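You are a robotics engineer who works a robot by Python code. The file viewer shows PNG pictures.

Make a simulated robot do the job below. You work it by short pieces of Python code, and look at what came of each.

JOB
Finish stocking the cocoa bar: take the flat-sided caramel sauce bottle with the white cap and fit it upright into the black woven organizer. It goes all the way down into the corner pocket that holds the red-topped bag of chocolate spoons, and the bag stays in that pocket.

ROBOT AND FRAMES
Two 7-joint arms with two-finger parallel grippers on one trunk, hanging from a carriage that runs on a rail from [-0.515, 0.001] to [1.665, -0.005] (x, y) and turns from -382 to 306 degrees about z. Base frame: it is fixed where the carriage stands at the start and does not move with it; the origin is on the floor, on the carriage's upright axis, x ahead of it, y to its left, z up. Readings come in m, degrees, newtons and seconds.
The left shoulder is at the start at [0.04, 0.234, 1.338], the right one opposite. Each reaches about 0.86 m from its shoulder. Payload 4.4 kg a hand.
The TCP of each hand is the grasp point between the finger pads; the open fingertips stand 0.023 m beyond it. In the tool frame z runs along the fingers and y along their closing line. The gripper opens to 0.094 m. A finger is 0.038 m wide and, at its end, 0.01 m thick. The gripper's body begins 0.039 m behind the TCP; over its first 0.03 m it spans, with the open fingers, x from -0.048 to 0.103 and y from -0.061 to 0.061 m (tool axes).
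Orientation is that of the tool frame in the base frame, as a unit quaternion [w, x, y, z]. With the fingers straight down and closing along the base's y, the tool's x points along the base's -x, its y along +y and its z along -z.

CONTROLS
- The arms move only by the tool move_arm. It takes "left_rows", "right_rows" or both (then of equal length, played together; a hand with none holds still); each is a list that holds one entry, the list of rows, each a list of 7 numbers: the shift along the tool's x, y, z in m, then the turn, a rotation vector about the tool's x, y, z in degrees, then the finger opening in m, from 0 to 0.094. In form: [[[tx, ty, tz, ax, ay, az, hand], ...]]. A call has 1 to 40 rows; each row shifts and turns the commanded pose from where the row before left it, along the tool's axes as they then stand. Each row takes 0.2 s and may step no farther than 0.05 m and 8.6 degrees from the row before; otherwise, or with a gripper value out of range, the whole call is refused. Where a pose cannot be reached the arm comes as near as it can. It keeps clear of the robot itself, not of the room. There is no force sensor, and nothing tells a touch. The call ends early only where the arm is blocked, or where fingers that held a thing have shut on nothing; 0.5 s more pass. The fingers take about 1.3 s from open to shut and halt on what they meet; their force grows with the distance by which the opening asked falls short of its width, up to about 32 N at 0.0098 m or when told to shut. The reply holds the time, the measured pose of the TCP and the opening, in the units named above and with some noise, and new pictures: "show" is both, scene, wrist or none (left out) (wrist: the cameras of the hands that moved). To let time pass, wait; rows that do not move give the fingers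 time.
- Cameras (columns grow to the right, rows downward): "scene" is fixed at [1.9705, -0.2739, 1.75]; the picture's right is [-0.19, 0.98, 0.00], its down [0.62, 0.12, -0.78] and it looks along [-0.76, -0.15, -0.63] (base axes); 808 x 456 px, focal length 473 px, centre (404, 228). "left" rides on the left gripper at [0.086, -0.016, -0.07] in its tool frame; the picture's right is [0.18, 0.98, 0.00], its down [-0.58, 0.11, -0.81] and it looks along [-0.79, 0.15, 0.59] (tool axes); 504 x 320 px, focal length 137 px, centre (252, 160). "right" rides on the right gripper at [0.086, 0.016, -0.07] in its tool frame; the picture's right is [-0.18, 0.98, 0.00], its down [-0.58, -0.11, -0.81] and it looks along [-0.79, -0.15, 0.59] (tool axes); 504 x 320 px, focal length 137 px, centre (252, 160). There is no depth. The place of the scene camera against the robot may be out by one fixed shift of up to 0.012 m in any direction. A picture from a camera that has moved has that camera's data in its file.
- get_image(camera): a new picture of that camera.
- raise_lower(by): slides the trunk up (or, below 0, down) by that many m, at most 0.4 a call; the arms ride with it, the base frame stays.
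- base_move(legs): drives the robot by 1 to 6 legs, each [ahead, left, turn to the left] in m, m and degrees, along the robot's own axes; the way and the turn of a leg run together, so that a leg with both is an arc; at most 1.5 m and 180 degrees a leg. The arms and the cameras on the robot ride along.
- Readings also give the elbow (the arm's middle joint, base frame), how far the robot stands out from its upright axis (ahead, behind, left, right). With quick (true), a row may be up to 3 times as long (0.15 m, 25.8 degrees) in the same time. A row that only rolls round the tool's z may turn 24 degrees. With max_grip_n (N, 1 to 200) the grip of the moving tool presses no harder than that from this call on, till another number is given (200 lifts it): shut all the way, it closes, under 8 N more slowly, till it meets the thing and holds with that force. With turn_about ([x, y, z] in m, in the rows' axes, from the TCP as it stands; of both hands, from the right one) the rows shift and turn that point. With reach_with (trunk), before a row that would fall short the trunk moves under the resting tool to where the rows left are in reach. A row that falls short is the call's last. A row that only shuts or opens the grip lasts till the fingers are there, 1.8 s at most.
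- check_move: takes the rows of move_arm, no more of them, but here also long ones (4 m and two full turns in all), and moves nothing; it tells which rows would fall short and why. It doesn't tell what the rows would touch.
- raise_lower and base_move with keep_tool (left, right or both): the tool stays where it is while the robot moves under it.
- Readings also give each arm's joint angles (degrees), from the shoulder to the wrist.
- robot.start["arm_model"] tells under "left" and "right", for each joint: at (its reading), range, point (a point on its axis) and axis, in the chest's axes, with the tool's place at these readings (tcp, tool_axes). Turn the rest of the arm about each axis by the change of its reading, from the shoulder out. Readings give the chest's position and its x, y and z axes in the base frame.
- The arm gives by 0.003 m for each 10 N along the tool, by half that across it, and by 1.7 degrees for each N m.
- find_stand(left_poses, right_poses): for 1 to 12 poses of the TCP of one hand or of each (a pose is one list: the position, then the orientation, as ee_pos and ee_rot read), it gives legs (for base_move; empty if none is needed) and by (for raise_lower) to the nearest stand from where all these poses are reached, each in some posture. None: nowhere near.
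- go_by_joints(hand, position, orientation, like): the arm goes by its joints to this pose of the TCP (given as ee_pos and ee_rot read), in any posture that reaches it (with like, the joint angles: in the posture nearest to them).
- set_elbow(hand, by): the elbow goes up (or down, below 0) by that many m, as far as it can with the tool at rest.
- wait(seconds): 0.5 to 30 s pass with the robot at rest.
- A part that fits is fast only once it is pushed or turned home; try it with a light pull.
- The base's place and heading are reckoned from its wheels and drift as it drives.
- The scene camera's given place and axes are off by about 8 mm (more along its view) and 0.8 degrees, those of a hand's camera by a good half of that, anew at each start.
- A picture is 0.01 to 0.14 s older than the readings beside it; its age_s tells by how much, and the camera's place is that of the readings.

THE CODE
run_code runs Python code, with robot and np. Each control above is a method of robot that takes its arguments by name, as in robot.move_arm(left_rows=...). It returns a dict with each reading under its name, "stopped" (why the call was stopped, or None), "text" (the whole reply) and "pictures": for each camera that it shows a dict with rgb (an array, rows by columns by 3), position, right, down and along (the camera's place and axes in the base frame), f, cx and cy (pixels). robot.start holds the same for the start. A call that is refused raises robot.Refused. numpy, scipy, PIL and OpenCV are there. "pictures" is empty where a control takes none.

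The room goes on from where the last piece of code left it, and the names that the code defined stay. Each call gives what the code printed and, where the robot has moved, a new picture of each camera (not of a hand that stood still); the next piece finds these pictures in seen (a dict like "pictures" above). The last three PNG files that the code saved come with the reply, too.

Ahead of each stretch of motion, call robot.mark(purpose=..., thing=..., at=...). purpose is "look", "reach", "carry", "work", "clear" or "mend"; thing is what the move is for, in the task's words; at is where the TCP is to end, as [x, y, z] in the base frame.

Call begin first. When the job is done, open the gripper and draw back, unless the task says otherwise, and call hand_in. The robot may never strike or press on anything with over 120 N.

Request:
begin()

```text
The code runs in /workdir/runs/start0.
t: 0.0
left_ee_pos: [0.3103, -0.011, 1.2513]
left_ee_rot: [-0.001, 0.0, 1.0, 0.0]
left_grip_width: 0.0937
left_joint angles: [85.6, 12.3, -72.0, 126.6, -83.2, 106.3, -65.4]
left_elbow: [0.4118, 0.2832, 1.3184]
right_ee_pos: [0.3191, -0.3779, 1.1584]
right_ee_rot: [-0.001, 0.0, 1.0, 0.0]
right_grip_width: 0.0939
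right_joint angles: [19.0, 83.0, -19.0, 137.7, -94.4, 95.0, -130.3]
right_elbow: [0.0884, -0.6049, 1.2948]
trunk travel left (down, up): [-0.475, 0.295]
robot x, y, heading: [-0.0001, -0.005, -0.1]
stands out: [0.478, 0.094, 0.362, 0.68]
chest position: [-0.0008, -0.0006, 1.3374]
chest axes: [[1.0, 0.0, 0.0], [0.0, 1.0, 0.0], [0.0, 0.0, 1.0]]
at 0 s; pictures: scene, right, left
```

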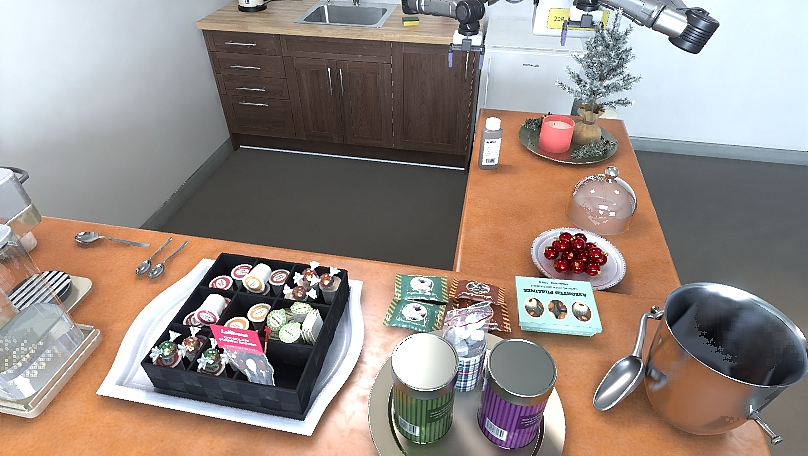

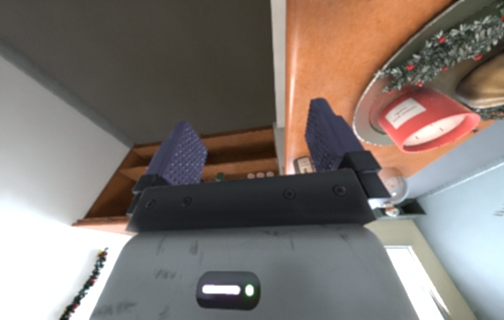

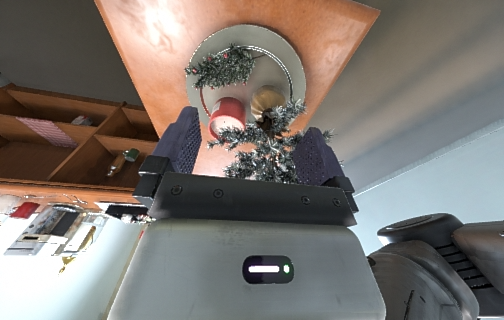

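```python
import cv2, json
from PIL import Image
s=robot.start
print(s.keys())
for k,v in s['pictures'].items():
    print(k,{a:b for a,b in v.items() if a!='rgb'})
print(s['arm_model'])
def crop(p,box,sc,name):
    im=Image.fromarray(p['rgb'] if isinstance(p,dict) else p).crop(box)
    im=im.resize((int(im.width*sc),int(im.height*sc)),Image.BICUBIC); im.save(name)
S0=s['pictures']['scene']
crop(S0,(440,90,640,200),6,'a.png')
crop(S0,(120,240,380,440),5,'b.png')
crop(s['pictures']['right'],(250,100,420,230),6,'c.png')
```

```text
dict_keys(['stopped', 'text', 't', 'left_ee_pos', 'left_ee_rot', 'left_grip_width', 'left_joint angles', 'left_elbow', 'right_ee_pos', 'right_ee_rot', 'right_grip_width', 'right_joint angles', 'right_elbow', 'trunk travel left (down, up)', 'robot x, y, heading', 'stands out', 'chest position', 'chest axes', 'pictures', 'arm_model'])
scene {'position': array([ 1.9705, -0.2739,  1.75  ]), 'right': array([-0.1884,  0.9821,  0.    ]), 'down': array([ 0.6165,  0.1183, -0.7785]), 'along': array([-0.7645, -0.1467, -0.6277]), 'f': 473.0, 'cx': 404.0, 'cy': 228.0, 'age_s': 0.06}
right {'position': array([ 0.2348, -0.3602,  1.2282]), 'right': array([ 0.1831,  0.9831, -0.0011]), 'down': array([ 0.5818, -0.1074,  0.8062]), 'along': array([ 0.7925, -0.1483, -0.5917]), 'f': 136.8, 'cx': 252.0, 'cy': 160.0, 'age_s': 0.037}
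left {'position': array([ 0.2255, -0.0276,  1.3211]), 'right': array([-1.832e-01,  9.830e-01,  5.000e-04]), 'down': array([0.5812, 0.108 , 0.8066]), 'along': array([ 0.7928,  0.1481, -0.5911]), 'f': 136.8, 'cx': 252.0, 'cy': 160.0, 'age_s': 0.045}
{'left': {'at': [85.56, 12.34, -72.0, 126.62, -83.21, 106.26, -65.41], 'range': [[-66.0, 170.0], [-23.0, 147.0], [-147.0, 147.0], [2.0, 144.0], [-164.0, 164.0], [-115.0, 115.0], [-172.0, 172.0]], 'point': [[0.04, 0.1614, 0.0], [0.04, 0.2344, 0.0], [0.1494, 0.2584, -0.0085], [0.4118, 0.2853, -0.0192], [0.3989, 0.1824, 0.0135], [0.3106, -0.0108, 0.0754], [0.3106, -0.0108, 0.0204]], 'axis': [[0.0, -1.0, 0.0], [0.0775, 0.0, 0.997], [-0.974, -0.2137, 0.0757], [-0.0078, -0.3018, -0.9533], [0.3991, 0.8732, -0.2797], [0.9095, -0.4157, 0.0002], [-0.0003, -0.0002, 1.0]], 'slides': [False, False, False, False, False, False, False], 'tcp': [0.3106, -0.0108, -0.0866], 'tool_axes': [[-1.0, -0.0004, -0.0003], [-0.0004, 1.0, 0.0002], [0.0003, 0.0002, -1.0]]}, 'right': {'at': [18.99, 82.96, -18.98, 137.66, -94.39, 95.02, -130.27], 'range': [[-66.0, 170.0], [-23.0, 147.0], [-147.0, 147.0], [2.0, 144.0], [-164.0, 164.0], [-115.0, 115.0], [-172.0, 172.0]], 'point': [[0.04, -0.1614, 0.0], [0.04, -0.2343, 0.0], [0.0445, -0.3459, -0.013], [0.0862, -0.6048, -0.0433], [0.1771, -0.5456, -0.0366], [0.3196, -0.3773, -0.0173], [0.3196, -0.3773, -0.0723]], 'axis': [[0.0, -1.0, 0.0], [-0.9456, 0.0, -0.3254], [0.0399, -0.9925, -0.1158], [0.0022, -0.1158, 0.9933], [0.6435, 0.7604, 0.0873], [-0.7633, 0.646, -0.0001], [-0.0001, -0.0002, -1.0]], 'slides': [False, False, False, False, False, False, False], 'tcp': [0.3196, -0.3773, -0.1793], 'tool_axes': [[-1.0, -0.0005, 0.0001], [-0.0005, 1.0, -0.0002], [-0.0001, -0.0002, -1.0]]}}
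at 0 s; pictures: a.png, b.png, c.png
```

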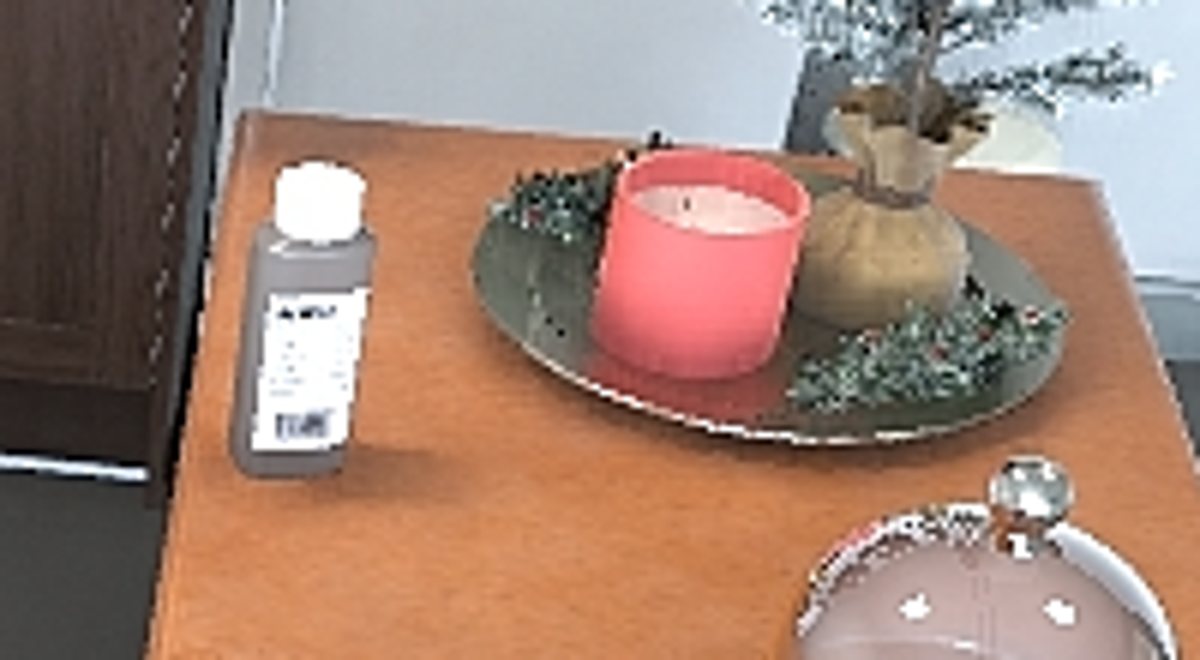

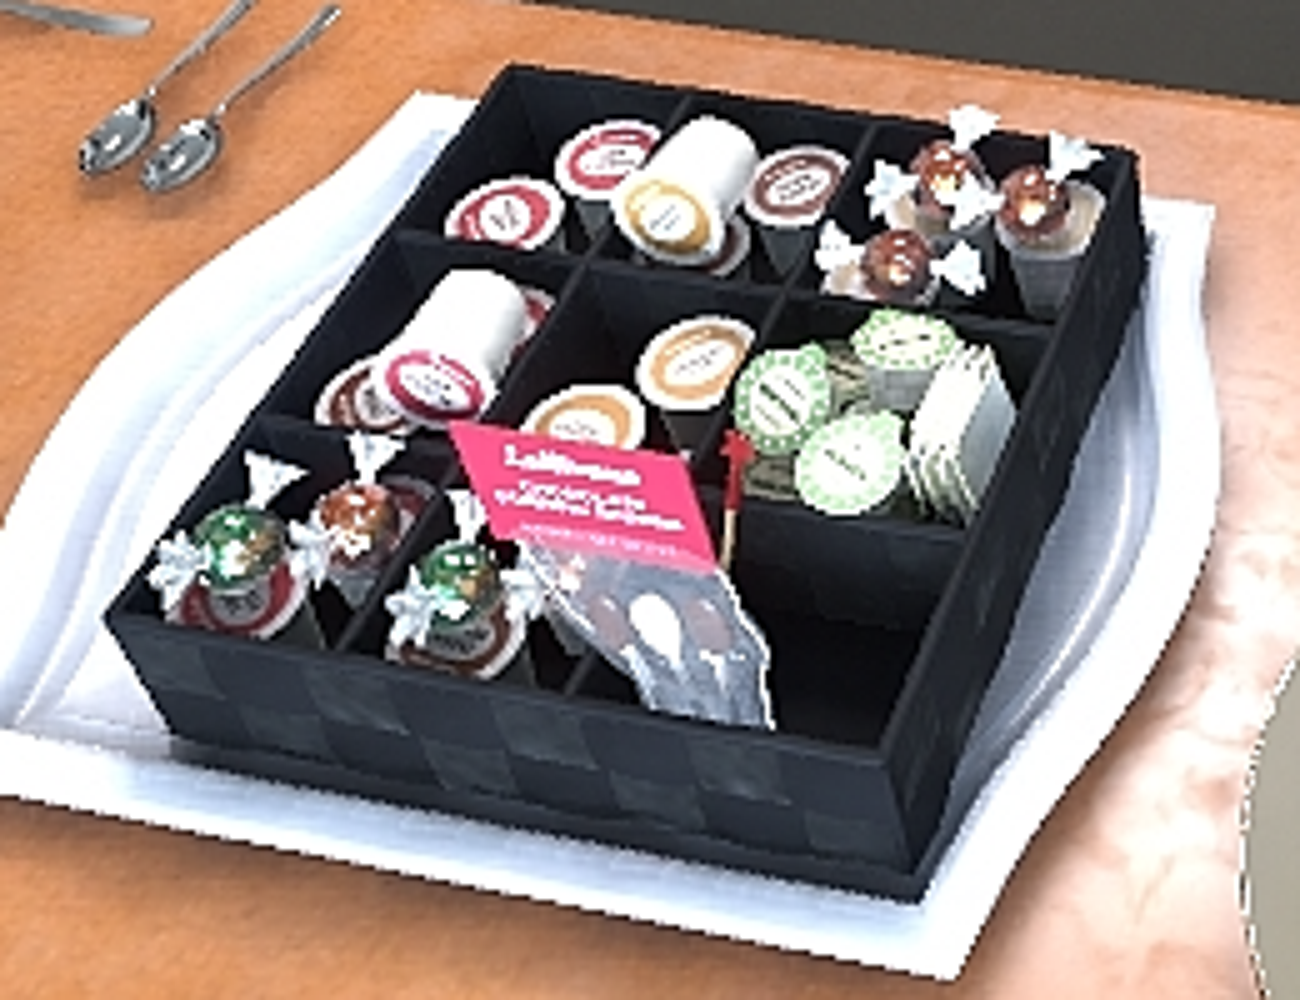

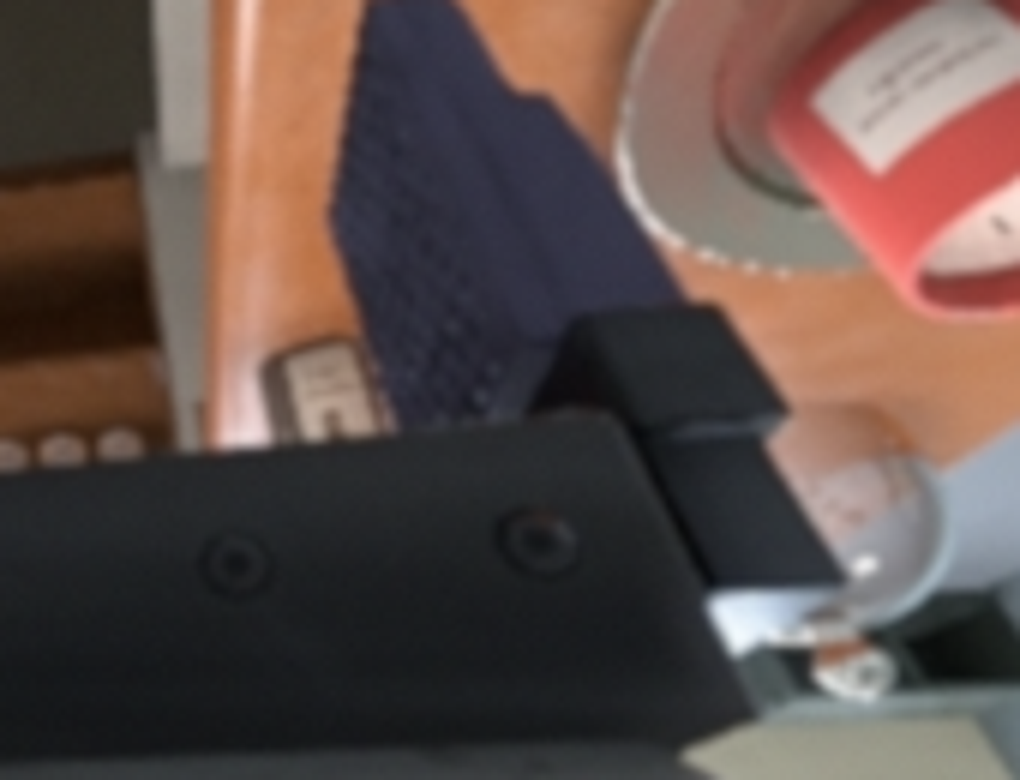

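```python
from scipy.spatial.transform import Rotation as Rot
def ray(p,u,v):
    d=np.array(p['along'])+np.array(p['right'])*(u-p['cx'])/p['f']+np.array(p['down'])*(v-p['cy'])/p['f']
    return np.array(p['position']),d/np.linalg.norm(d)
def onz(p,u,v,z):
    o,d=ray(p,u,v); return o+d*(z-o[2])/d[2]
def proj(p,X):
    X=np.array(X,float)-np.array(p['position'])
    z=X@np.array(p['along'])
    return np.stack([p['cx']+p['f']*(X@np.array(p['right']))/z,p['cy']+p['f']*(X@np.array(p['down']))/z],-1)
def tri(*obs):
    A=np.zeros((3,3));b=np.zeros(3);rs=[]
    for p,u,v in obs:
        o,d=ray(p,u,v);M=np.eye(3)-np.outer(d,d);A+=M;b+=M@o;rs.append((o,M))
    X=np.linalg.solve(A,b)
    return X.round(4),[round(float(np.linalg.norm(M@(X-o))),4) for o,M in rs]
R0=s['pictures']['right'];L0=s['pictures']['left']
def avg(cam,n=8):
    ps=[robot.get_image(camera=cam) for i in range(n)]
    ps=[p['pictures'][cam] for p in ps]
    q=dict(ps[0]); q['rgb']=np.mean([p['rgb'].astype(float) for p in ps],0).round().astype(np.uint8)
    for k in ['position','right','down','along']: q[k]=np.mean([p[k] for p in ps],0)
    return q
S0=avg('scene');R0=avg('right');L0=avg('left')
crop(S0,(380,0,808,240),3.5,'a.png')
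crop(L0,(0,0,504,320),3,'b.png')
crop(R0,(0,0,504,320),3,'c.png')
```

```text
at 0 s; pictures: a.png, b.png, c.png
```

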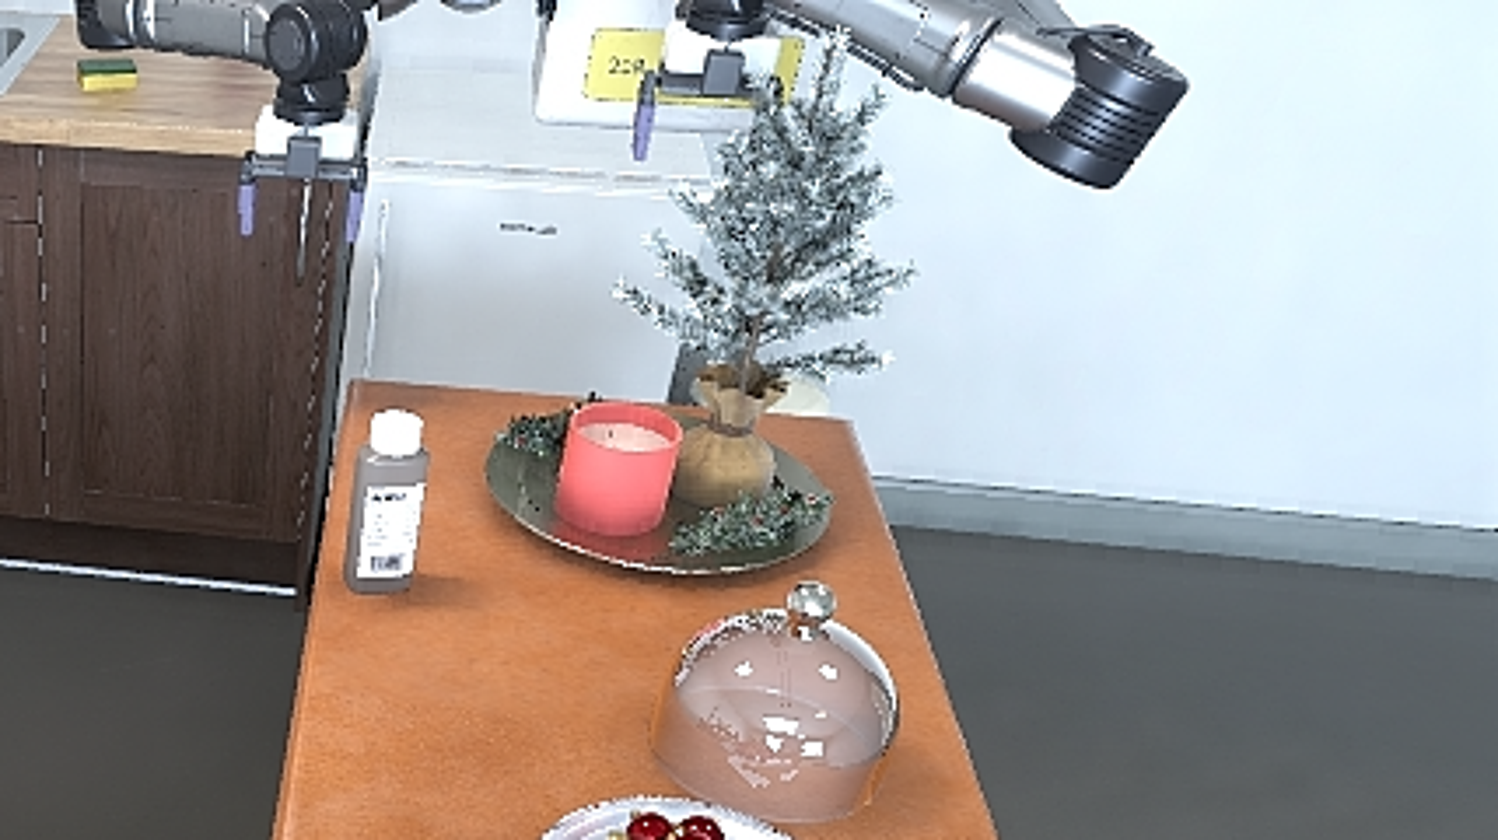

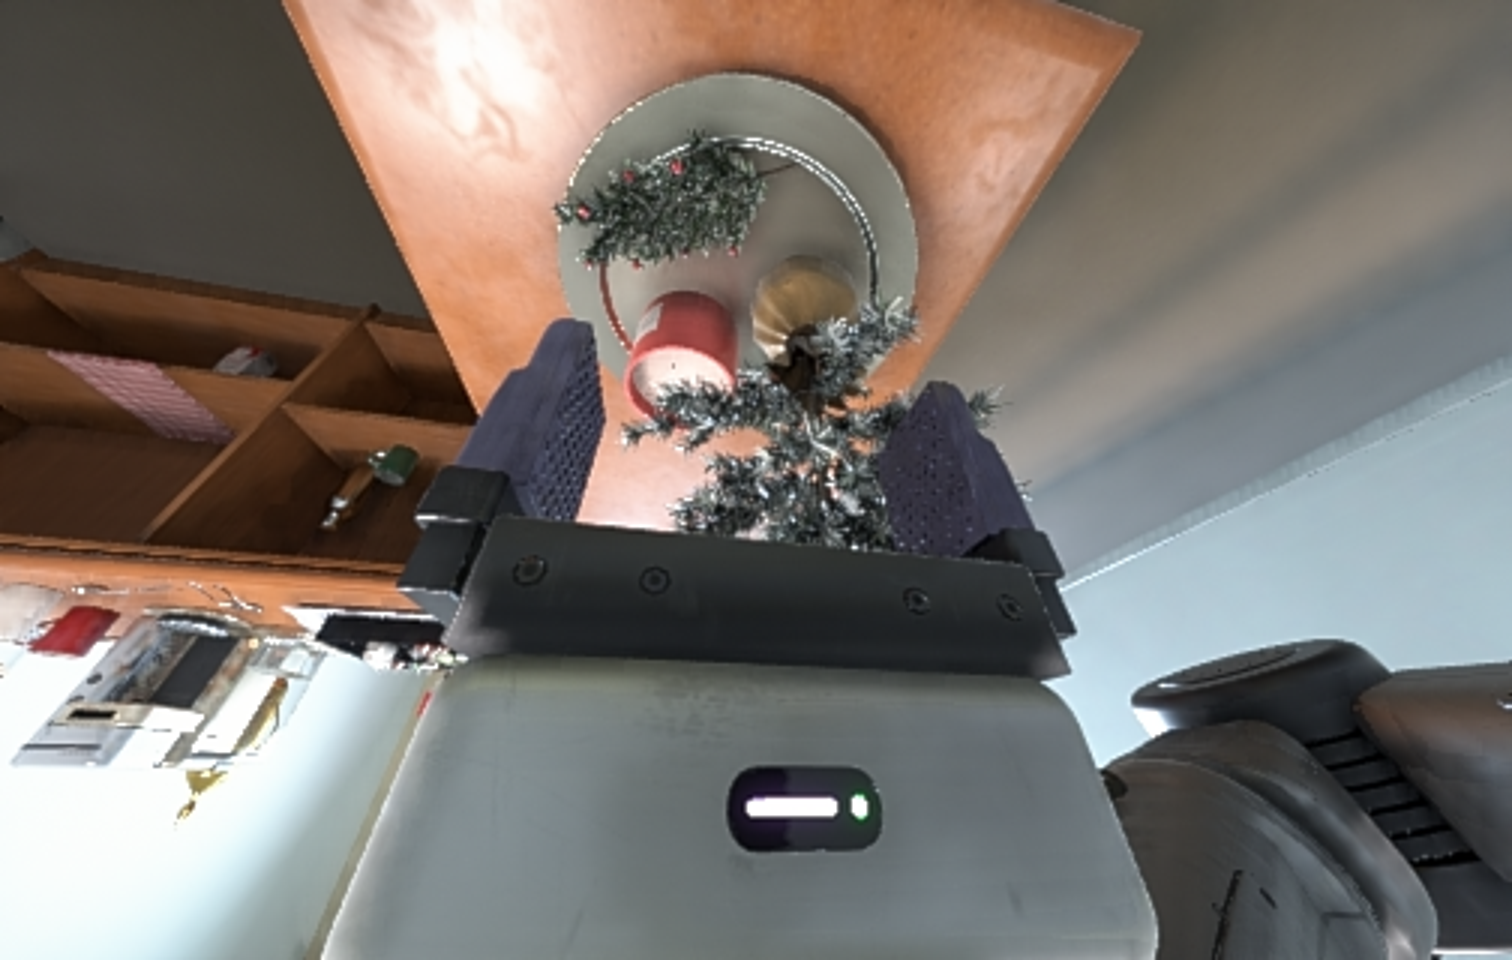

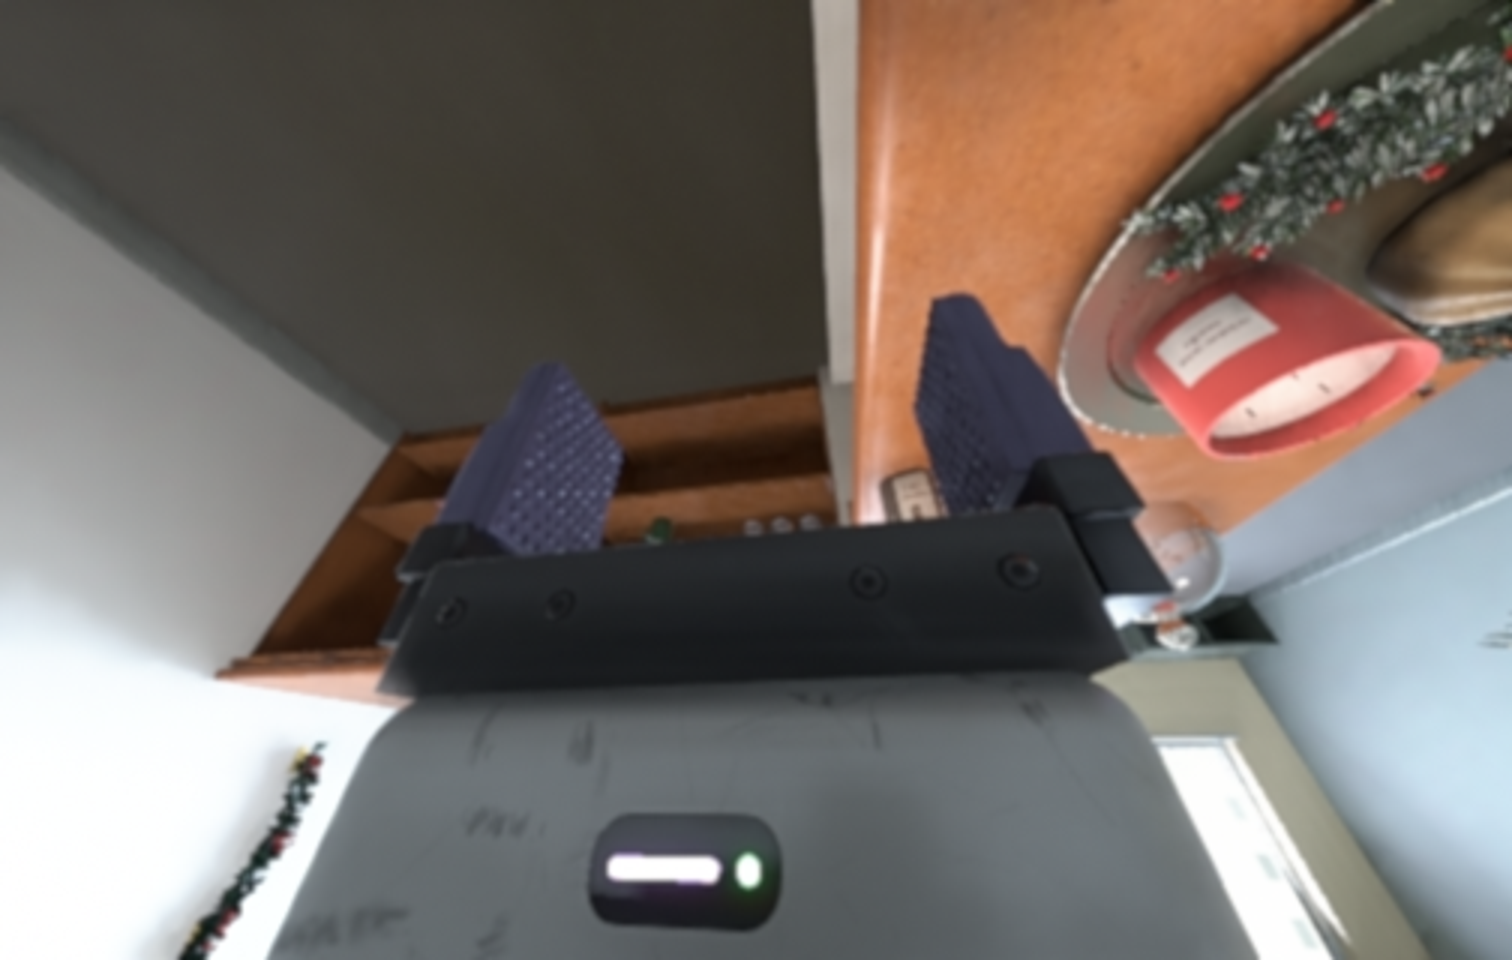

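```python
print('corner',tri((S0,623.4,119.7),(L0,380.7,10.7)))
print('candle top',tri((S0,380+625/3.5,427/3.5),(L0,680/3,387/3),(R0,1310/3,402/3)))
print('bottle bottom',tri((S0,488,167),(R0,304,157)))
print('cloche knob',tri((S0,380+812/3.5,602/3.5),(R0,1180/3,636/3)))
for z in [0.85,0.88,0.9,0.92]:
    print(z,'edge S',onz(S0,380+350/3.5,380/3.5,z).round(3),onz(S0,380+272/3.5,838/3.5,z).round(3),'edge L',onz(L0,282/3,0,z).round(3),onz(L0,477/3,415/3,z).round(3),'edge R',onz(R0,858/3,0,z).round(3),onz(R0,853/3,520/3,z).round(3))
for sgn in (-1,1):
    print(proj(S0,np.array(s['right_ee_pos'])+[0,sgn*0.052,-0.023]), proj(S0,np.array(s['left_ee_pos'])+[0,sgn*0.052,-0.023]))
crop(S0,(430,20,510,80),14,'a.png')
crop(S0,(465,105,520,180),14,'b.png')
crop(S0,(195,300,345,435),8,'c.png')
```

```text
corner (array([0.222 , 0.2171, 0.9553]), [0.0061, 0.0061])
candle top (array([ 0.4739, -0.0482,  1.0416]), [0.0059, 0.002, 0.0065])
bottle bottom (array([ 0.6299, -0.2546,  0.9445]), [0.0003, 0.0003])
cloche knob (array([0.838 , 0.0575, 1.0874]), [0.0041, 0.0041])
0.85 edge S [-0.014 -0.313  0.85 ] [ 0.897 -0.319  0.85 ] edge L [ 0.325 -0.369  0.85 ] [ 0.766 -0.38   0.85 ] edge R [ 0.274 -0.306  0.85 ] [ 0.892 -0.306  0.85 ]
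0.88 edge S [ 0.053 -0.312  0.88 ] [ 0.933 -0.317  0.88 ] edge L [ 0.319 -0.348  0.88 ] [ 0.732 -0.357  0.88 ] edge R [ 0.271 -0.31   0.88 ] [ 0.84 -0.31  0.88]
0.9 edge S [ 0.097 -0.311  0.9  ] [ 0.957 -0.316  0.9  ] edge L [ 0.315 -0.333  0.9  ] [ 0.709 -0.342  0.9  ] edge R [ 0.268 -0.313  0.9  ] [ 0.805 -0.313  0.9  ]
0.92 edge S [ 0.141 -0.31   0.92 ] [ 0.981 -0.315  0.92 ] edge L [ 0.31  -0.319  0.92 ] [ 0.686 -0.327  0.92 ] edge R [ 0.266 -0.316  0.92 ] [ 0.771 -0.316  0.92 ]
[448.69597392  70.0441195 ] [561.05893572  49.03531721]
[478.28299034  72.10311799] [593.76305706  51.02757061]
at 0 s; pictures: a.png, b.png, c.png
```

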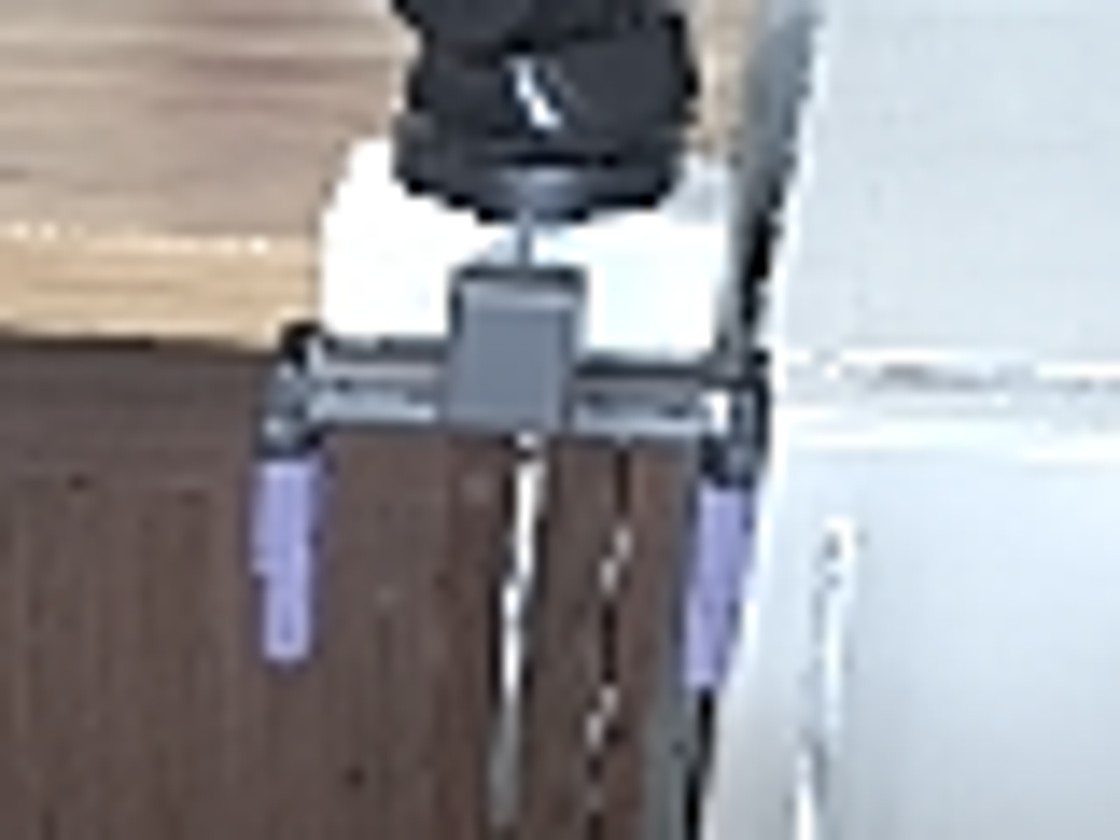

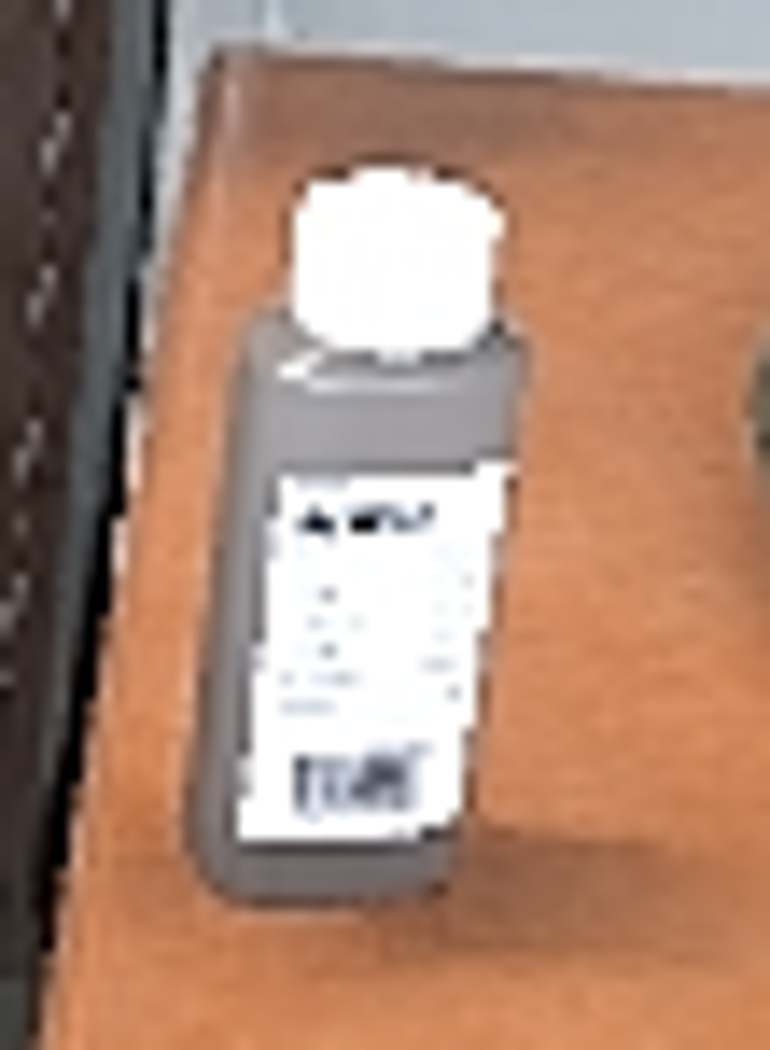

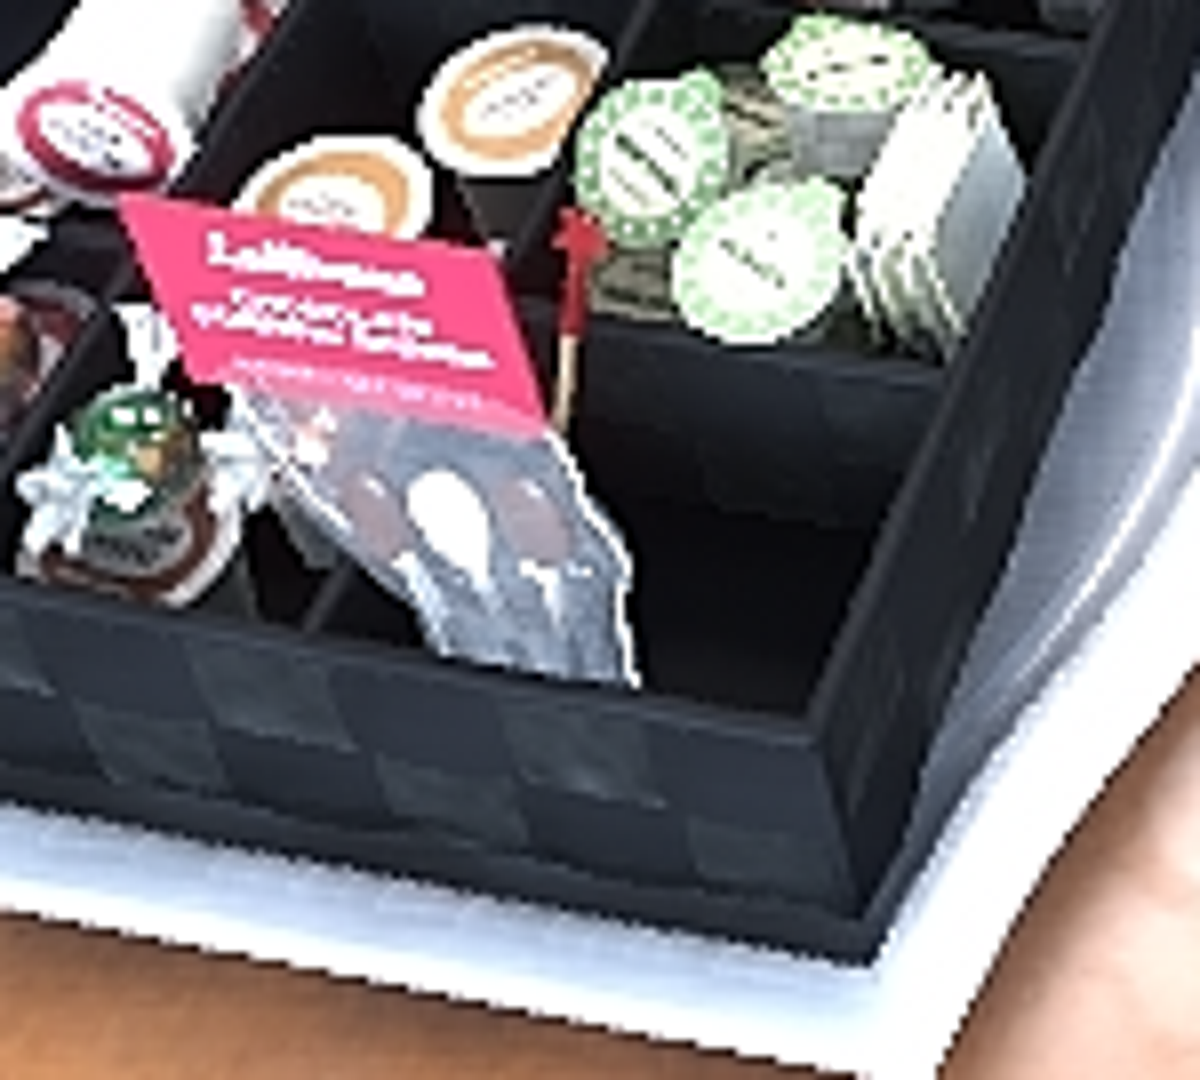

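```python
def adj(p,rv=(0,0,0),dt=(0,0,0)):
    q=dict(p);R=Rot.from_rotvec(rv)
    for k in ['right','down','along']: q[k]=R.apply(p[k])
    q['position']=np.array(p['position'])+dt
    return q
_,d1=ray(S0,465.2,68.1);_,d2=ray(S0,463.5,71.6)
rvS=np.cross(d1,d2);print(np.degrees(rvS))
Sc=adj(S0,rvS)
print('corner',tri((Sc,623.4,119.7),(L0,380.7,10.7)))
print('candle top',tri((Sc,380+625/3.5,427/3.5),(L0,680/3,387/3),(R0,1310/3,402/3)))
print('cloche knob',tri((Sc,380+812/3.5,602/3.5),(R0,1180/3,636/3)))
def height(p,u,v,xy):
    o,d=ray(p,u,v); t=((np.array(xy)-o[:2])@d[:2])/(d[:2]@d[:2]); return (o+t*d).round(4)
for z in [0.92,0.93,0.94]:
    print('z',z)
    print(' bottle front bottom',[onz(Sc,465+a/14,105+b/14,z).round(4) for a,b in [(185,860),(225,908),(440,900),(460,880)]])
    print(' bottle rear bottom R',[onz(R0,250+a/6,100+b/6,z).round(4) for a,b in [(262,375),(280,350),(350,332)]])
    c=onz(Sc,465+325/14,105+868/14,z);print(' centre',c,'cap top',height(Sc,465+400/14,105+215/14,c[:2]),'shoulder',height(Sc,465+388/14,105+330/14,c[:2]))
    b=onz(Sc,195+868/8,300+965/8,z+0.008);t=height(Sc,195+815/8,300+738/8,b[:2]);print(' org corner',b,t)
    zt=t[2]
    print(' top corners',[onz(Sc,120+a/5,240+b/5,zt).round(3) for a,b in [(105,615),(885,762),(1138,150),(508,65)]])
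    print(' pocket',[onz(Sc,195+a/8,300+b/8,zt).round(3) for a,b in [(305,632),(802,718),(945,378),(540,305)]])
    tb=onz(Sc,380+725/3.5,480/3.5,z+0.02);print(' tree',tb,height(Sc,380+838/3.5,30/3.5,tb[:2]))
print('trunk bottom',height(Sc,560,36,(0.08,0)))
print(s['text'])
```

```text
[-0.03170011 -0.38878559  0.15031627]
corner (array([0.2219, 0.2178, 0.9442]), [0.0006, 0.0006])
candle top (array([ 0.4781, -0.0488,  1.0361]), [0.0002, 0.0025, 0.0026])
cloche knob (array([0.8417, 0.0566, 1.0835]), [0.0003, 0.0003])
z 0.92
 bottle front bottom [array([ 0.6128, -0.2904,  0.92  ]), array([ 0.6322, -0.2798,  0.92  ]), array([ 0.6192, -0.2307,  0.92  ]), array([ 0.6095, -0.2265,  0.92  ])]
 bottle rear bottom R [array([ 0.6933, -0.2806,  0.92  ]), array([ 0.6676, -0.2711,  0.92  ]), array([ 0.6566, -0.2308,  0.92  ])]
 centre [ 0.61015455 -0.25785492  0.92      ] cap top [ 0.6101 -0.2599  1.0869] shoulder [ 0.6101 -0.2593  1.0592]
 org corner [ 1.56617871 -0.54185618  0.928     ] [ 1.5654 -0.5407  1.021 ]
 top corners [array([ 1.563, -0.839,  1.021]), array([ 1.566, -0.54 ,  1.021]), array([ 1.262, -0.539,  1.021]), array([ 1.263, -0.839,  1.021])]
 pocket [array([ 1.562, -0.66 ,  1.021]), array([ 1.561, -0.545,  1.021]), array([ 1.472, -0.545,  1.021]), array([ 1.47 , -0.646,  1.021])]
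 tree [0.37782792 0.07377362 0.94      ] [0.3763 0.0668 1.3646]
z 0.93
 bottle front bottom [array([ 0.6291, -0.2902,  0.93  ]), array([ 0.6483, -0.2797,  0.93  ]), array([ 0.6355, -0.2312,  0.93  ]), array([ 0.6259, -0.2271,  0.93  ])]
 bottle rear bottom R [array([ 0.6785, -0.2831,  0.93  ]), array([ 0.6535, -0.274 ,  0.93  ]), array([ 0.6429, -0.235 ,  0.93  ])]
 centre [ 0.62654426 -0.25804824  0.93      ] cap top [ 0.6265 -0.2601  1.0949] shoulder [ 0.6265 -0.2595  1.0676]
 org corner [ 1.57109746 -0.53859637  0.938     ] [ 1.5704 -0.5375  1.0299]
 top corners [array([ 1.568, -0.832,  1.03 ]), array([ 1.571, -0.537,  1.03 ]), array([ 1.27 , -0.536,  1.03 ]), array([ 1.271, -0.832,  1.03 ])]
 pocket [array([ 1.567, -0.655,  1.03 ]), array([ 1.566, -0.542,  1.03 ]), array([ 1.478, -0.541,  1.03 ]), array([ 1.476, -0.642,  1.03 ])]
 tree [0.39749054 0.06948135 0.95      ] [0.396  0.0626 1.3694]
z 0.94
 bottle front bottom [array([ 0.6455, -0.29  ,  0.94  ]), array([ 0.6644, -0.2796,  0.94  ]), array([ 0.6518, -0.2318,  0.94  ]), array([ 0.6423, -0.2276,  0.94  ])]
 bottle rear bottom R [array([ 0.6636, -0.2857,  0.94  ]), array([ 0.6395, -0.2769,  0.94  ]), array([ 0.6292, -0.2392,  0.94  ])]
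 centre [ 0.64293396 -0.25824155  0.94      ] cap top [ 0.6429 -0.2602  1.1029] shoulder [ 0.6429 -0.2597  1.0759]
 org corner [ 1.57601621 -0.53533656  0.948     ] [ 1.5753 -0.5342  1.0387]
 top corners [array([ 1.573, -0.825,  1.039]), array([ 1.575, -0.534,  1.039]), array([ 1.279, -0.533,  1.039]), array([ 1.28 , -0.825,  1.039])]
 pocket [array([ 1.572, -0.65 ,  1.039]), array([ 1.571, -0.539,  1.039]), array([ 1.484, -0.538,  1.039]), array([ 1.482, -0.637,  1.039])]
 tree [0.41715316 0.06518909 0.96      ] [0.4157 0.0584 1.3742]
trunk bottom [ 0.074  -0.0513  1.1871]
t: 0.0
left_ee_pos: [0.3103, -0.011, 1.2513]
left_ee_rot: [-0.001, 0.0, 1.0, 0.0]
left_grip_width: 0.0937
left_joint angles: [85.6, 12.3, -72.0, 126.6, -83.2, 106.3, -65.4]
left_elbow: [0.4118, 0.2832, 1.3184]
right_ee_pos: [0.3191, -0.3779, 1.1584]
right_ee_rot: [-0.001, 0.0, 1.0, 0.0]
right_grip_width: 0.0939
right_joint angles: [19.0, 83.0, -19.0, 137.7, -94.4, 95.0, -130.3]
right_elbow: [0.0884, -0.6049, 1.2948]
trunk travel left (down, up): [-0.475, 0.295]
robot x, y, heading: [-0.0001, -0.005, -0.1]
stands out: [0.478, 0.094, 0.362, 0.68]
chest position: [-0.0008, -0.0006, 1.3374]
chest axes: [[1.0, 0.0, 0.0], [0.0, 1.0, 0.0], [0.0, 0.0, 1.0]]
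at 0 s; pictures: none, as the robot has not moved
```

```python
L0=avg('left',16);S0=avg('scene',16);Sc=adj(S0,rvS)
crop(L0,(90,190,170,250),14,'a.png')
g=(255*(S0['rgb']/255.)**0.45).astype(np.uint8)
crop(g,(195,300,345,435),8,'b.png')
g=(255*(S0['rgb']/255.)**2.0).astype(np.uint8)
crop(g,(465,105,520,180),14,'c.png')
def onx(p,u,v,x):
    o,d=ray(p,u,v); return o+d*(x-o[0])/d[0]
for x in [1.51,1.53,1.55,1.57]:
    P=[onx(Sc,u,v,x).round(3) for u,v in [(209.6,324.1),(256.9,331.5),(263.5,354.4),(219,347.5),(274,371),(274.75,386.25),(250,381.9)]]
    print(x,P,proj(L0,P[0]).round(1),proj(L0,P[3]).round(1))
print(proj(L0,[[1.283,-0.822,1.042],[1.283,-0.822,0.952],[1.575,-0.822,1.042]]))
```

```text
1.51 [array([ 1.51 , -0.712,  1.095]), array([ 1.51 , -0.623,  1.096]), array([ 1.51 , -0.624,  1.03 ]), array([ 1.51 , -0.712,  1.028]), array([ 1.51 , -0.613,  0.982]), array([ 1.51 , -0.622,  0.929]), array([ 1.51 , -0.673,  0.928])] [133.7 223.8] [138.  214.7]
1.53 [array([ 1.53 , -0.693,  1.124]), array([ 1.53 , -0.608,  1.124]), array([ 1.53 , -0.609,  1.062]), array([ 1.53 , -0.693,  1.06 ]), array([ 1.53 , -0.598,  1.015]), array([ 1.53 , -0.606,  0.964]), array([ 1.53 , -0.656,  0.964])] [135.9 228.6] [139.9 219.7]
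1.55 [array([ 1.55 , -0.674,  1.152]), array([ 1.55 , -0.593,  1.153]), array([ 1.55 , -0.594,  1.093]), array([ 1.55 , -0.674,  1.091]), array([ 1.55 , -0.584,  1.049]), array([ 1.55 , -0.591,  1.   ]), array([ 1.55 , -0.639,  1.   ])] [138.1 233.1] [141.8 224.5]
1.57 [array([ 1.57 , -0.655,  1.18 ]), array([ 1.57 , -0.578,  1.181]), array([ 1.57 , -0.579,  1.124]), array([ 1.57 , -0.655,  1.122]), array([ 1.57 , -0.569,  1.082]), array([ 1.57 , -0.576,  1.036]), array([ 1.57 , -0.621,  1.035])] [140.2 237.7] [143.7 229.4]
[[101.44489874 206.907378  ]
 [109.96884851 193.67258456]
 [126.09123745 217.96836804]]
at 0 s; pictures: a.png, b.png, c.png
```

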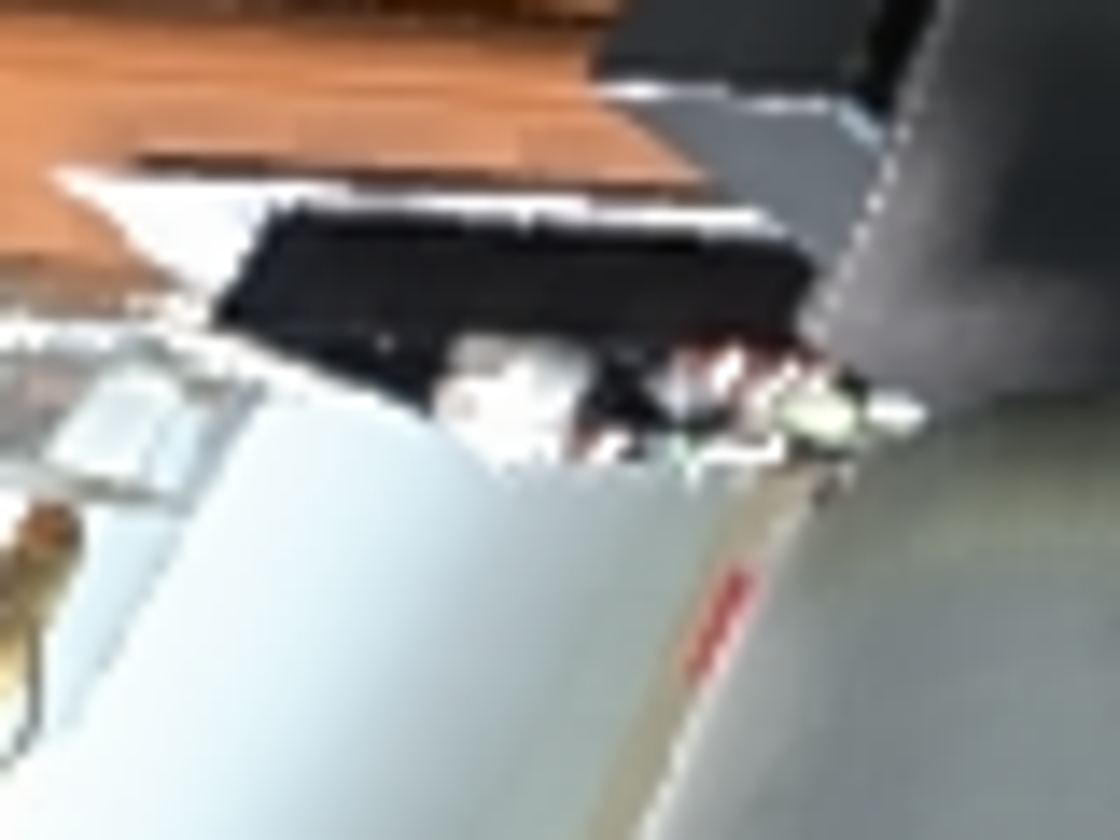

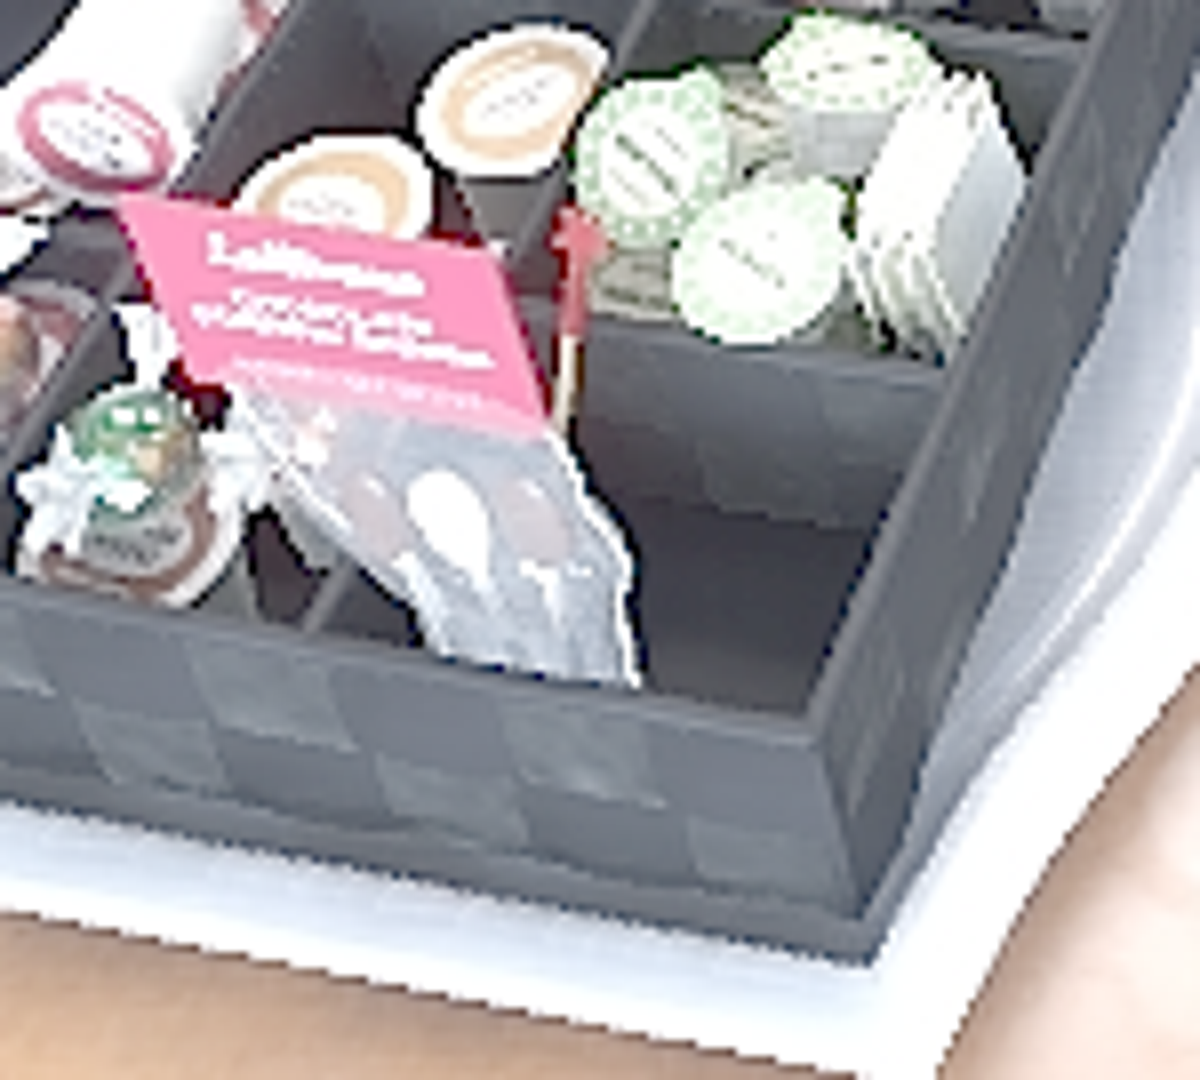

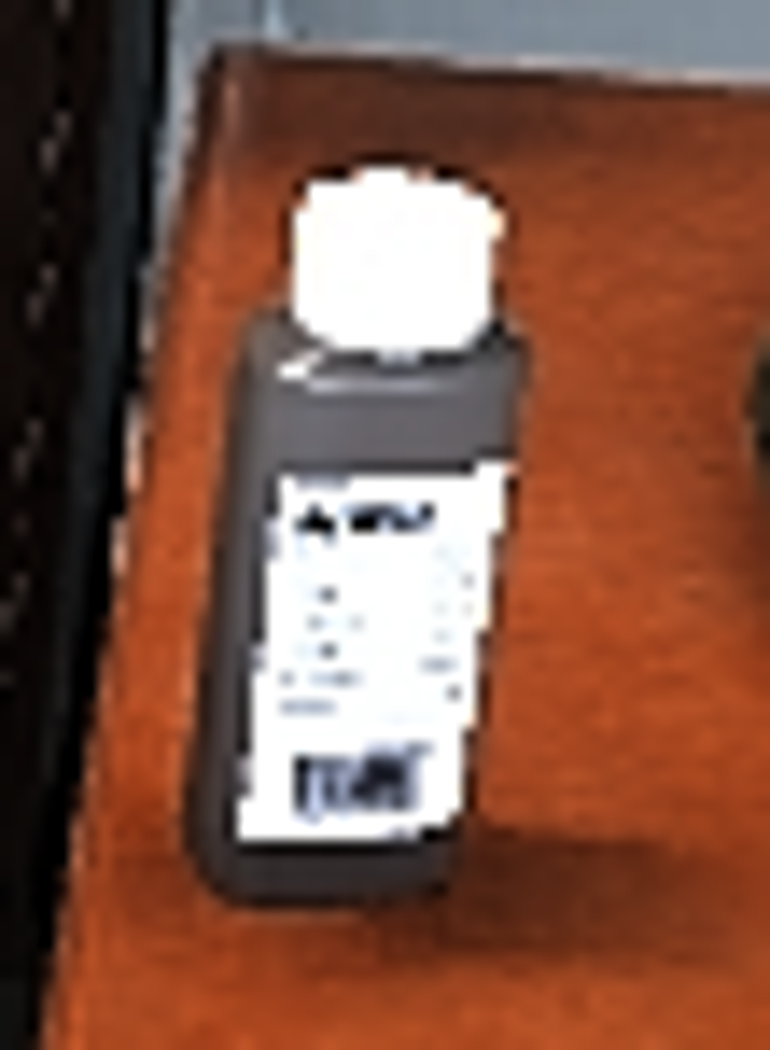

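```python
print('org rear-left top',tri((Sc,221.6,253),(L0,105.2,213.2)))
print('tray rear-left',tri((Sc,120+415/5,240+92/5),(L0,93.5,202)))
print('header TL',tri((Sc,209.6,324.1),(L0,138.7,238.5)),'BL',tri((Sc,219,347.5),(L0,142.5,230.5)))
crop(L0,(0,160,170,290),8,'a.png')
crop(S0,(0,150,404,456),3.5,'b.png')
crop(S0,(380,180,808,456),3.3,'c.png')
```

```text
org rear-left top (array([ 1.3117, -0.7998,  1.0722]), [0.0008, 0.0008])
tray rear-left (array([ 1.2792, -0.8789,  1.0137]), [0.0016, 0.0016])
header TL (array([ 1.5684, -0.6585,  1.183 ]), [0.0046, 0.0046]) BL (array([ 1.5705, -0.6568,  1.1277]), [0.0044, 0.0044])
at 0 s; pictures: a.png, b.png, c.png
```

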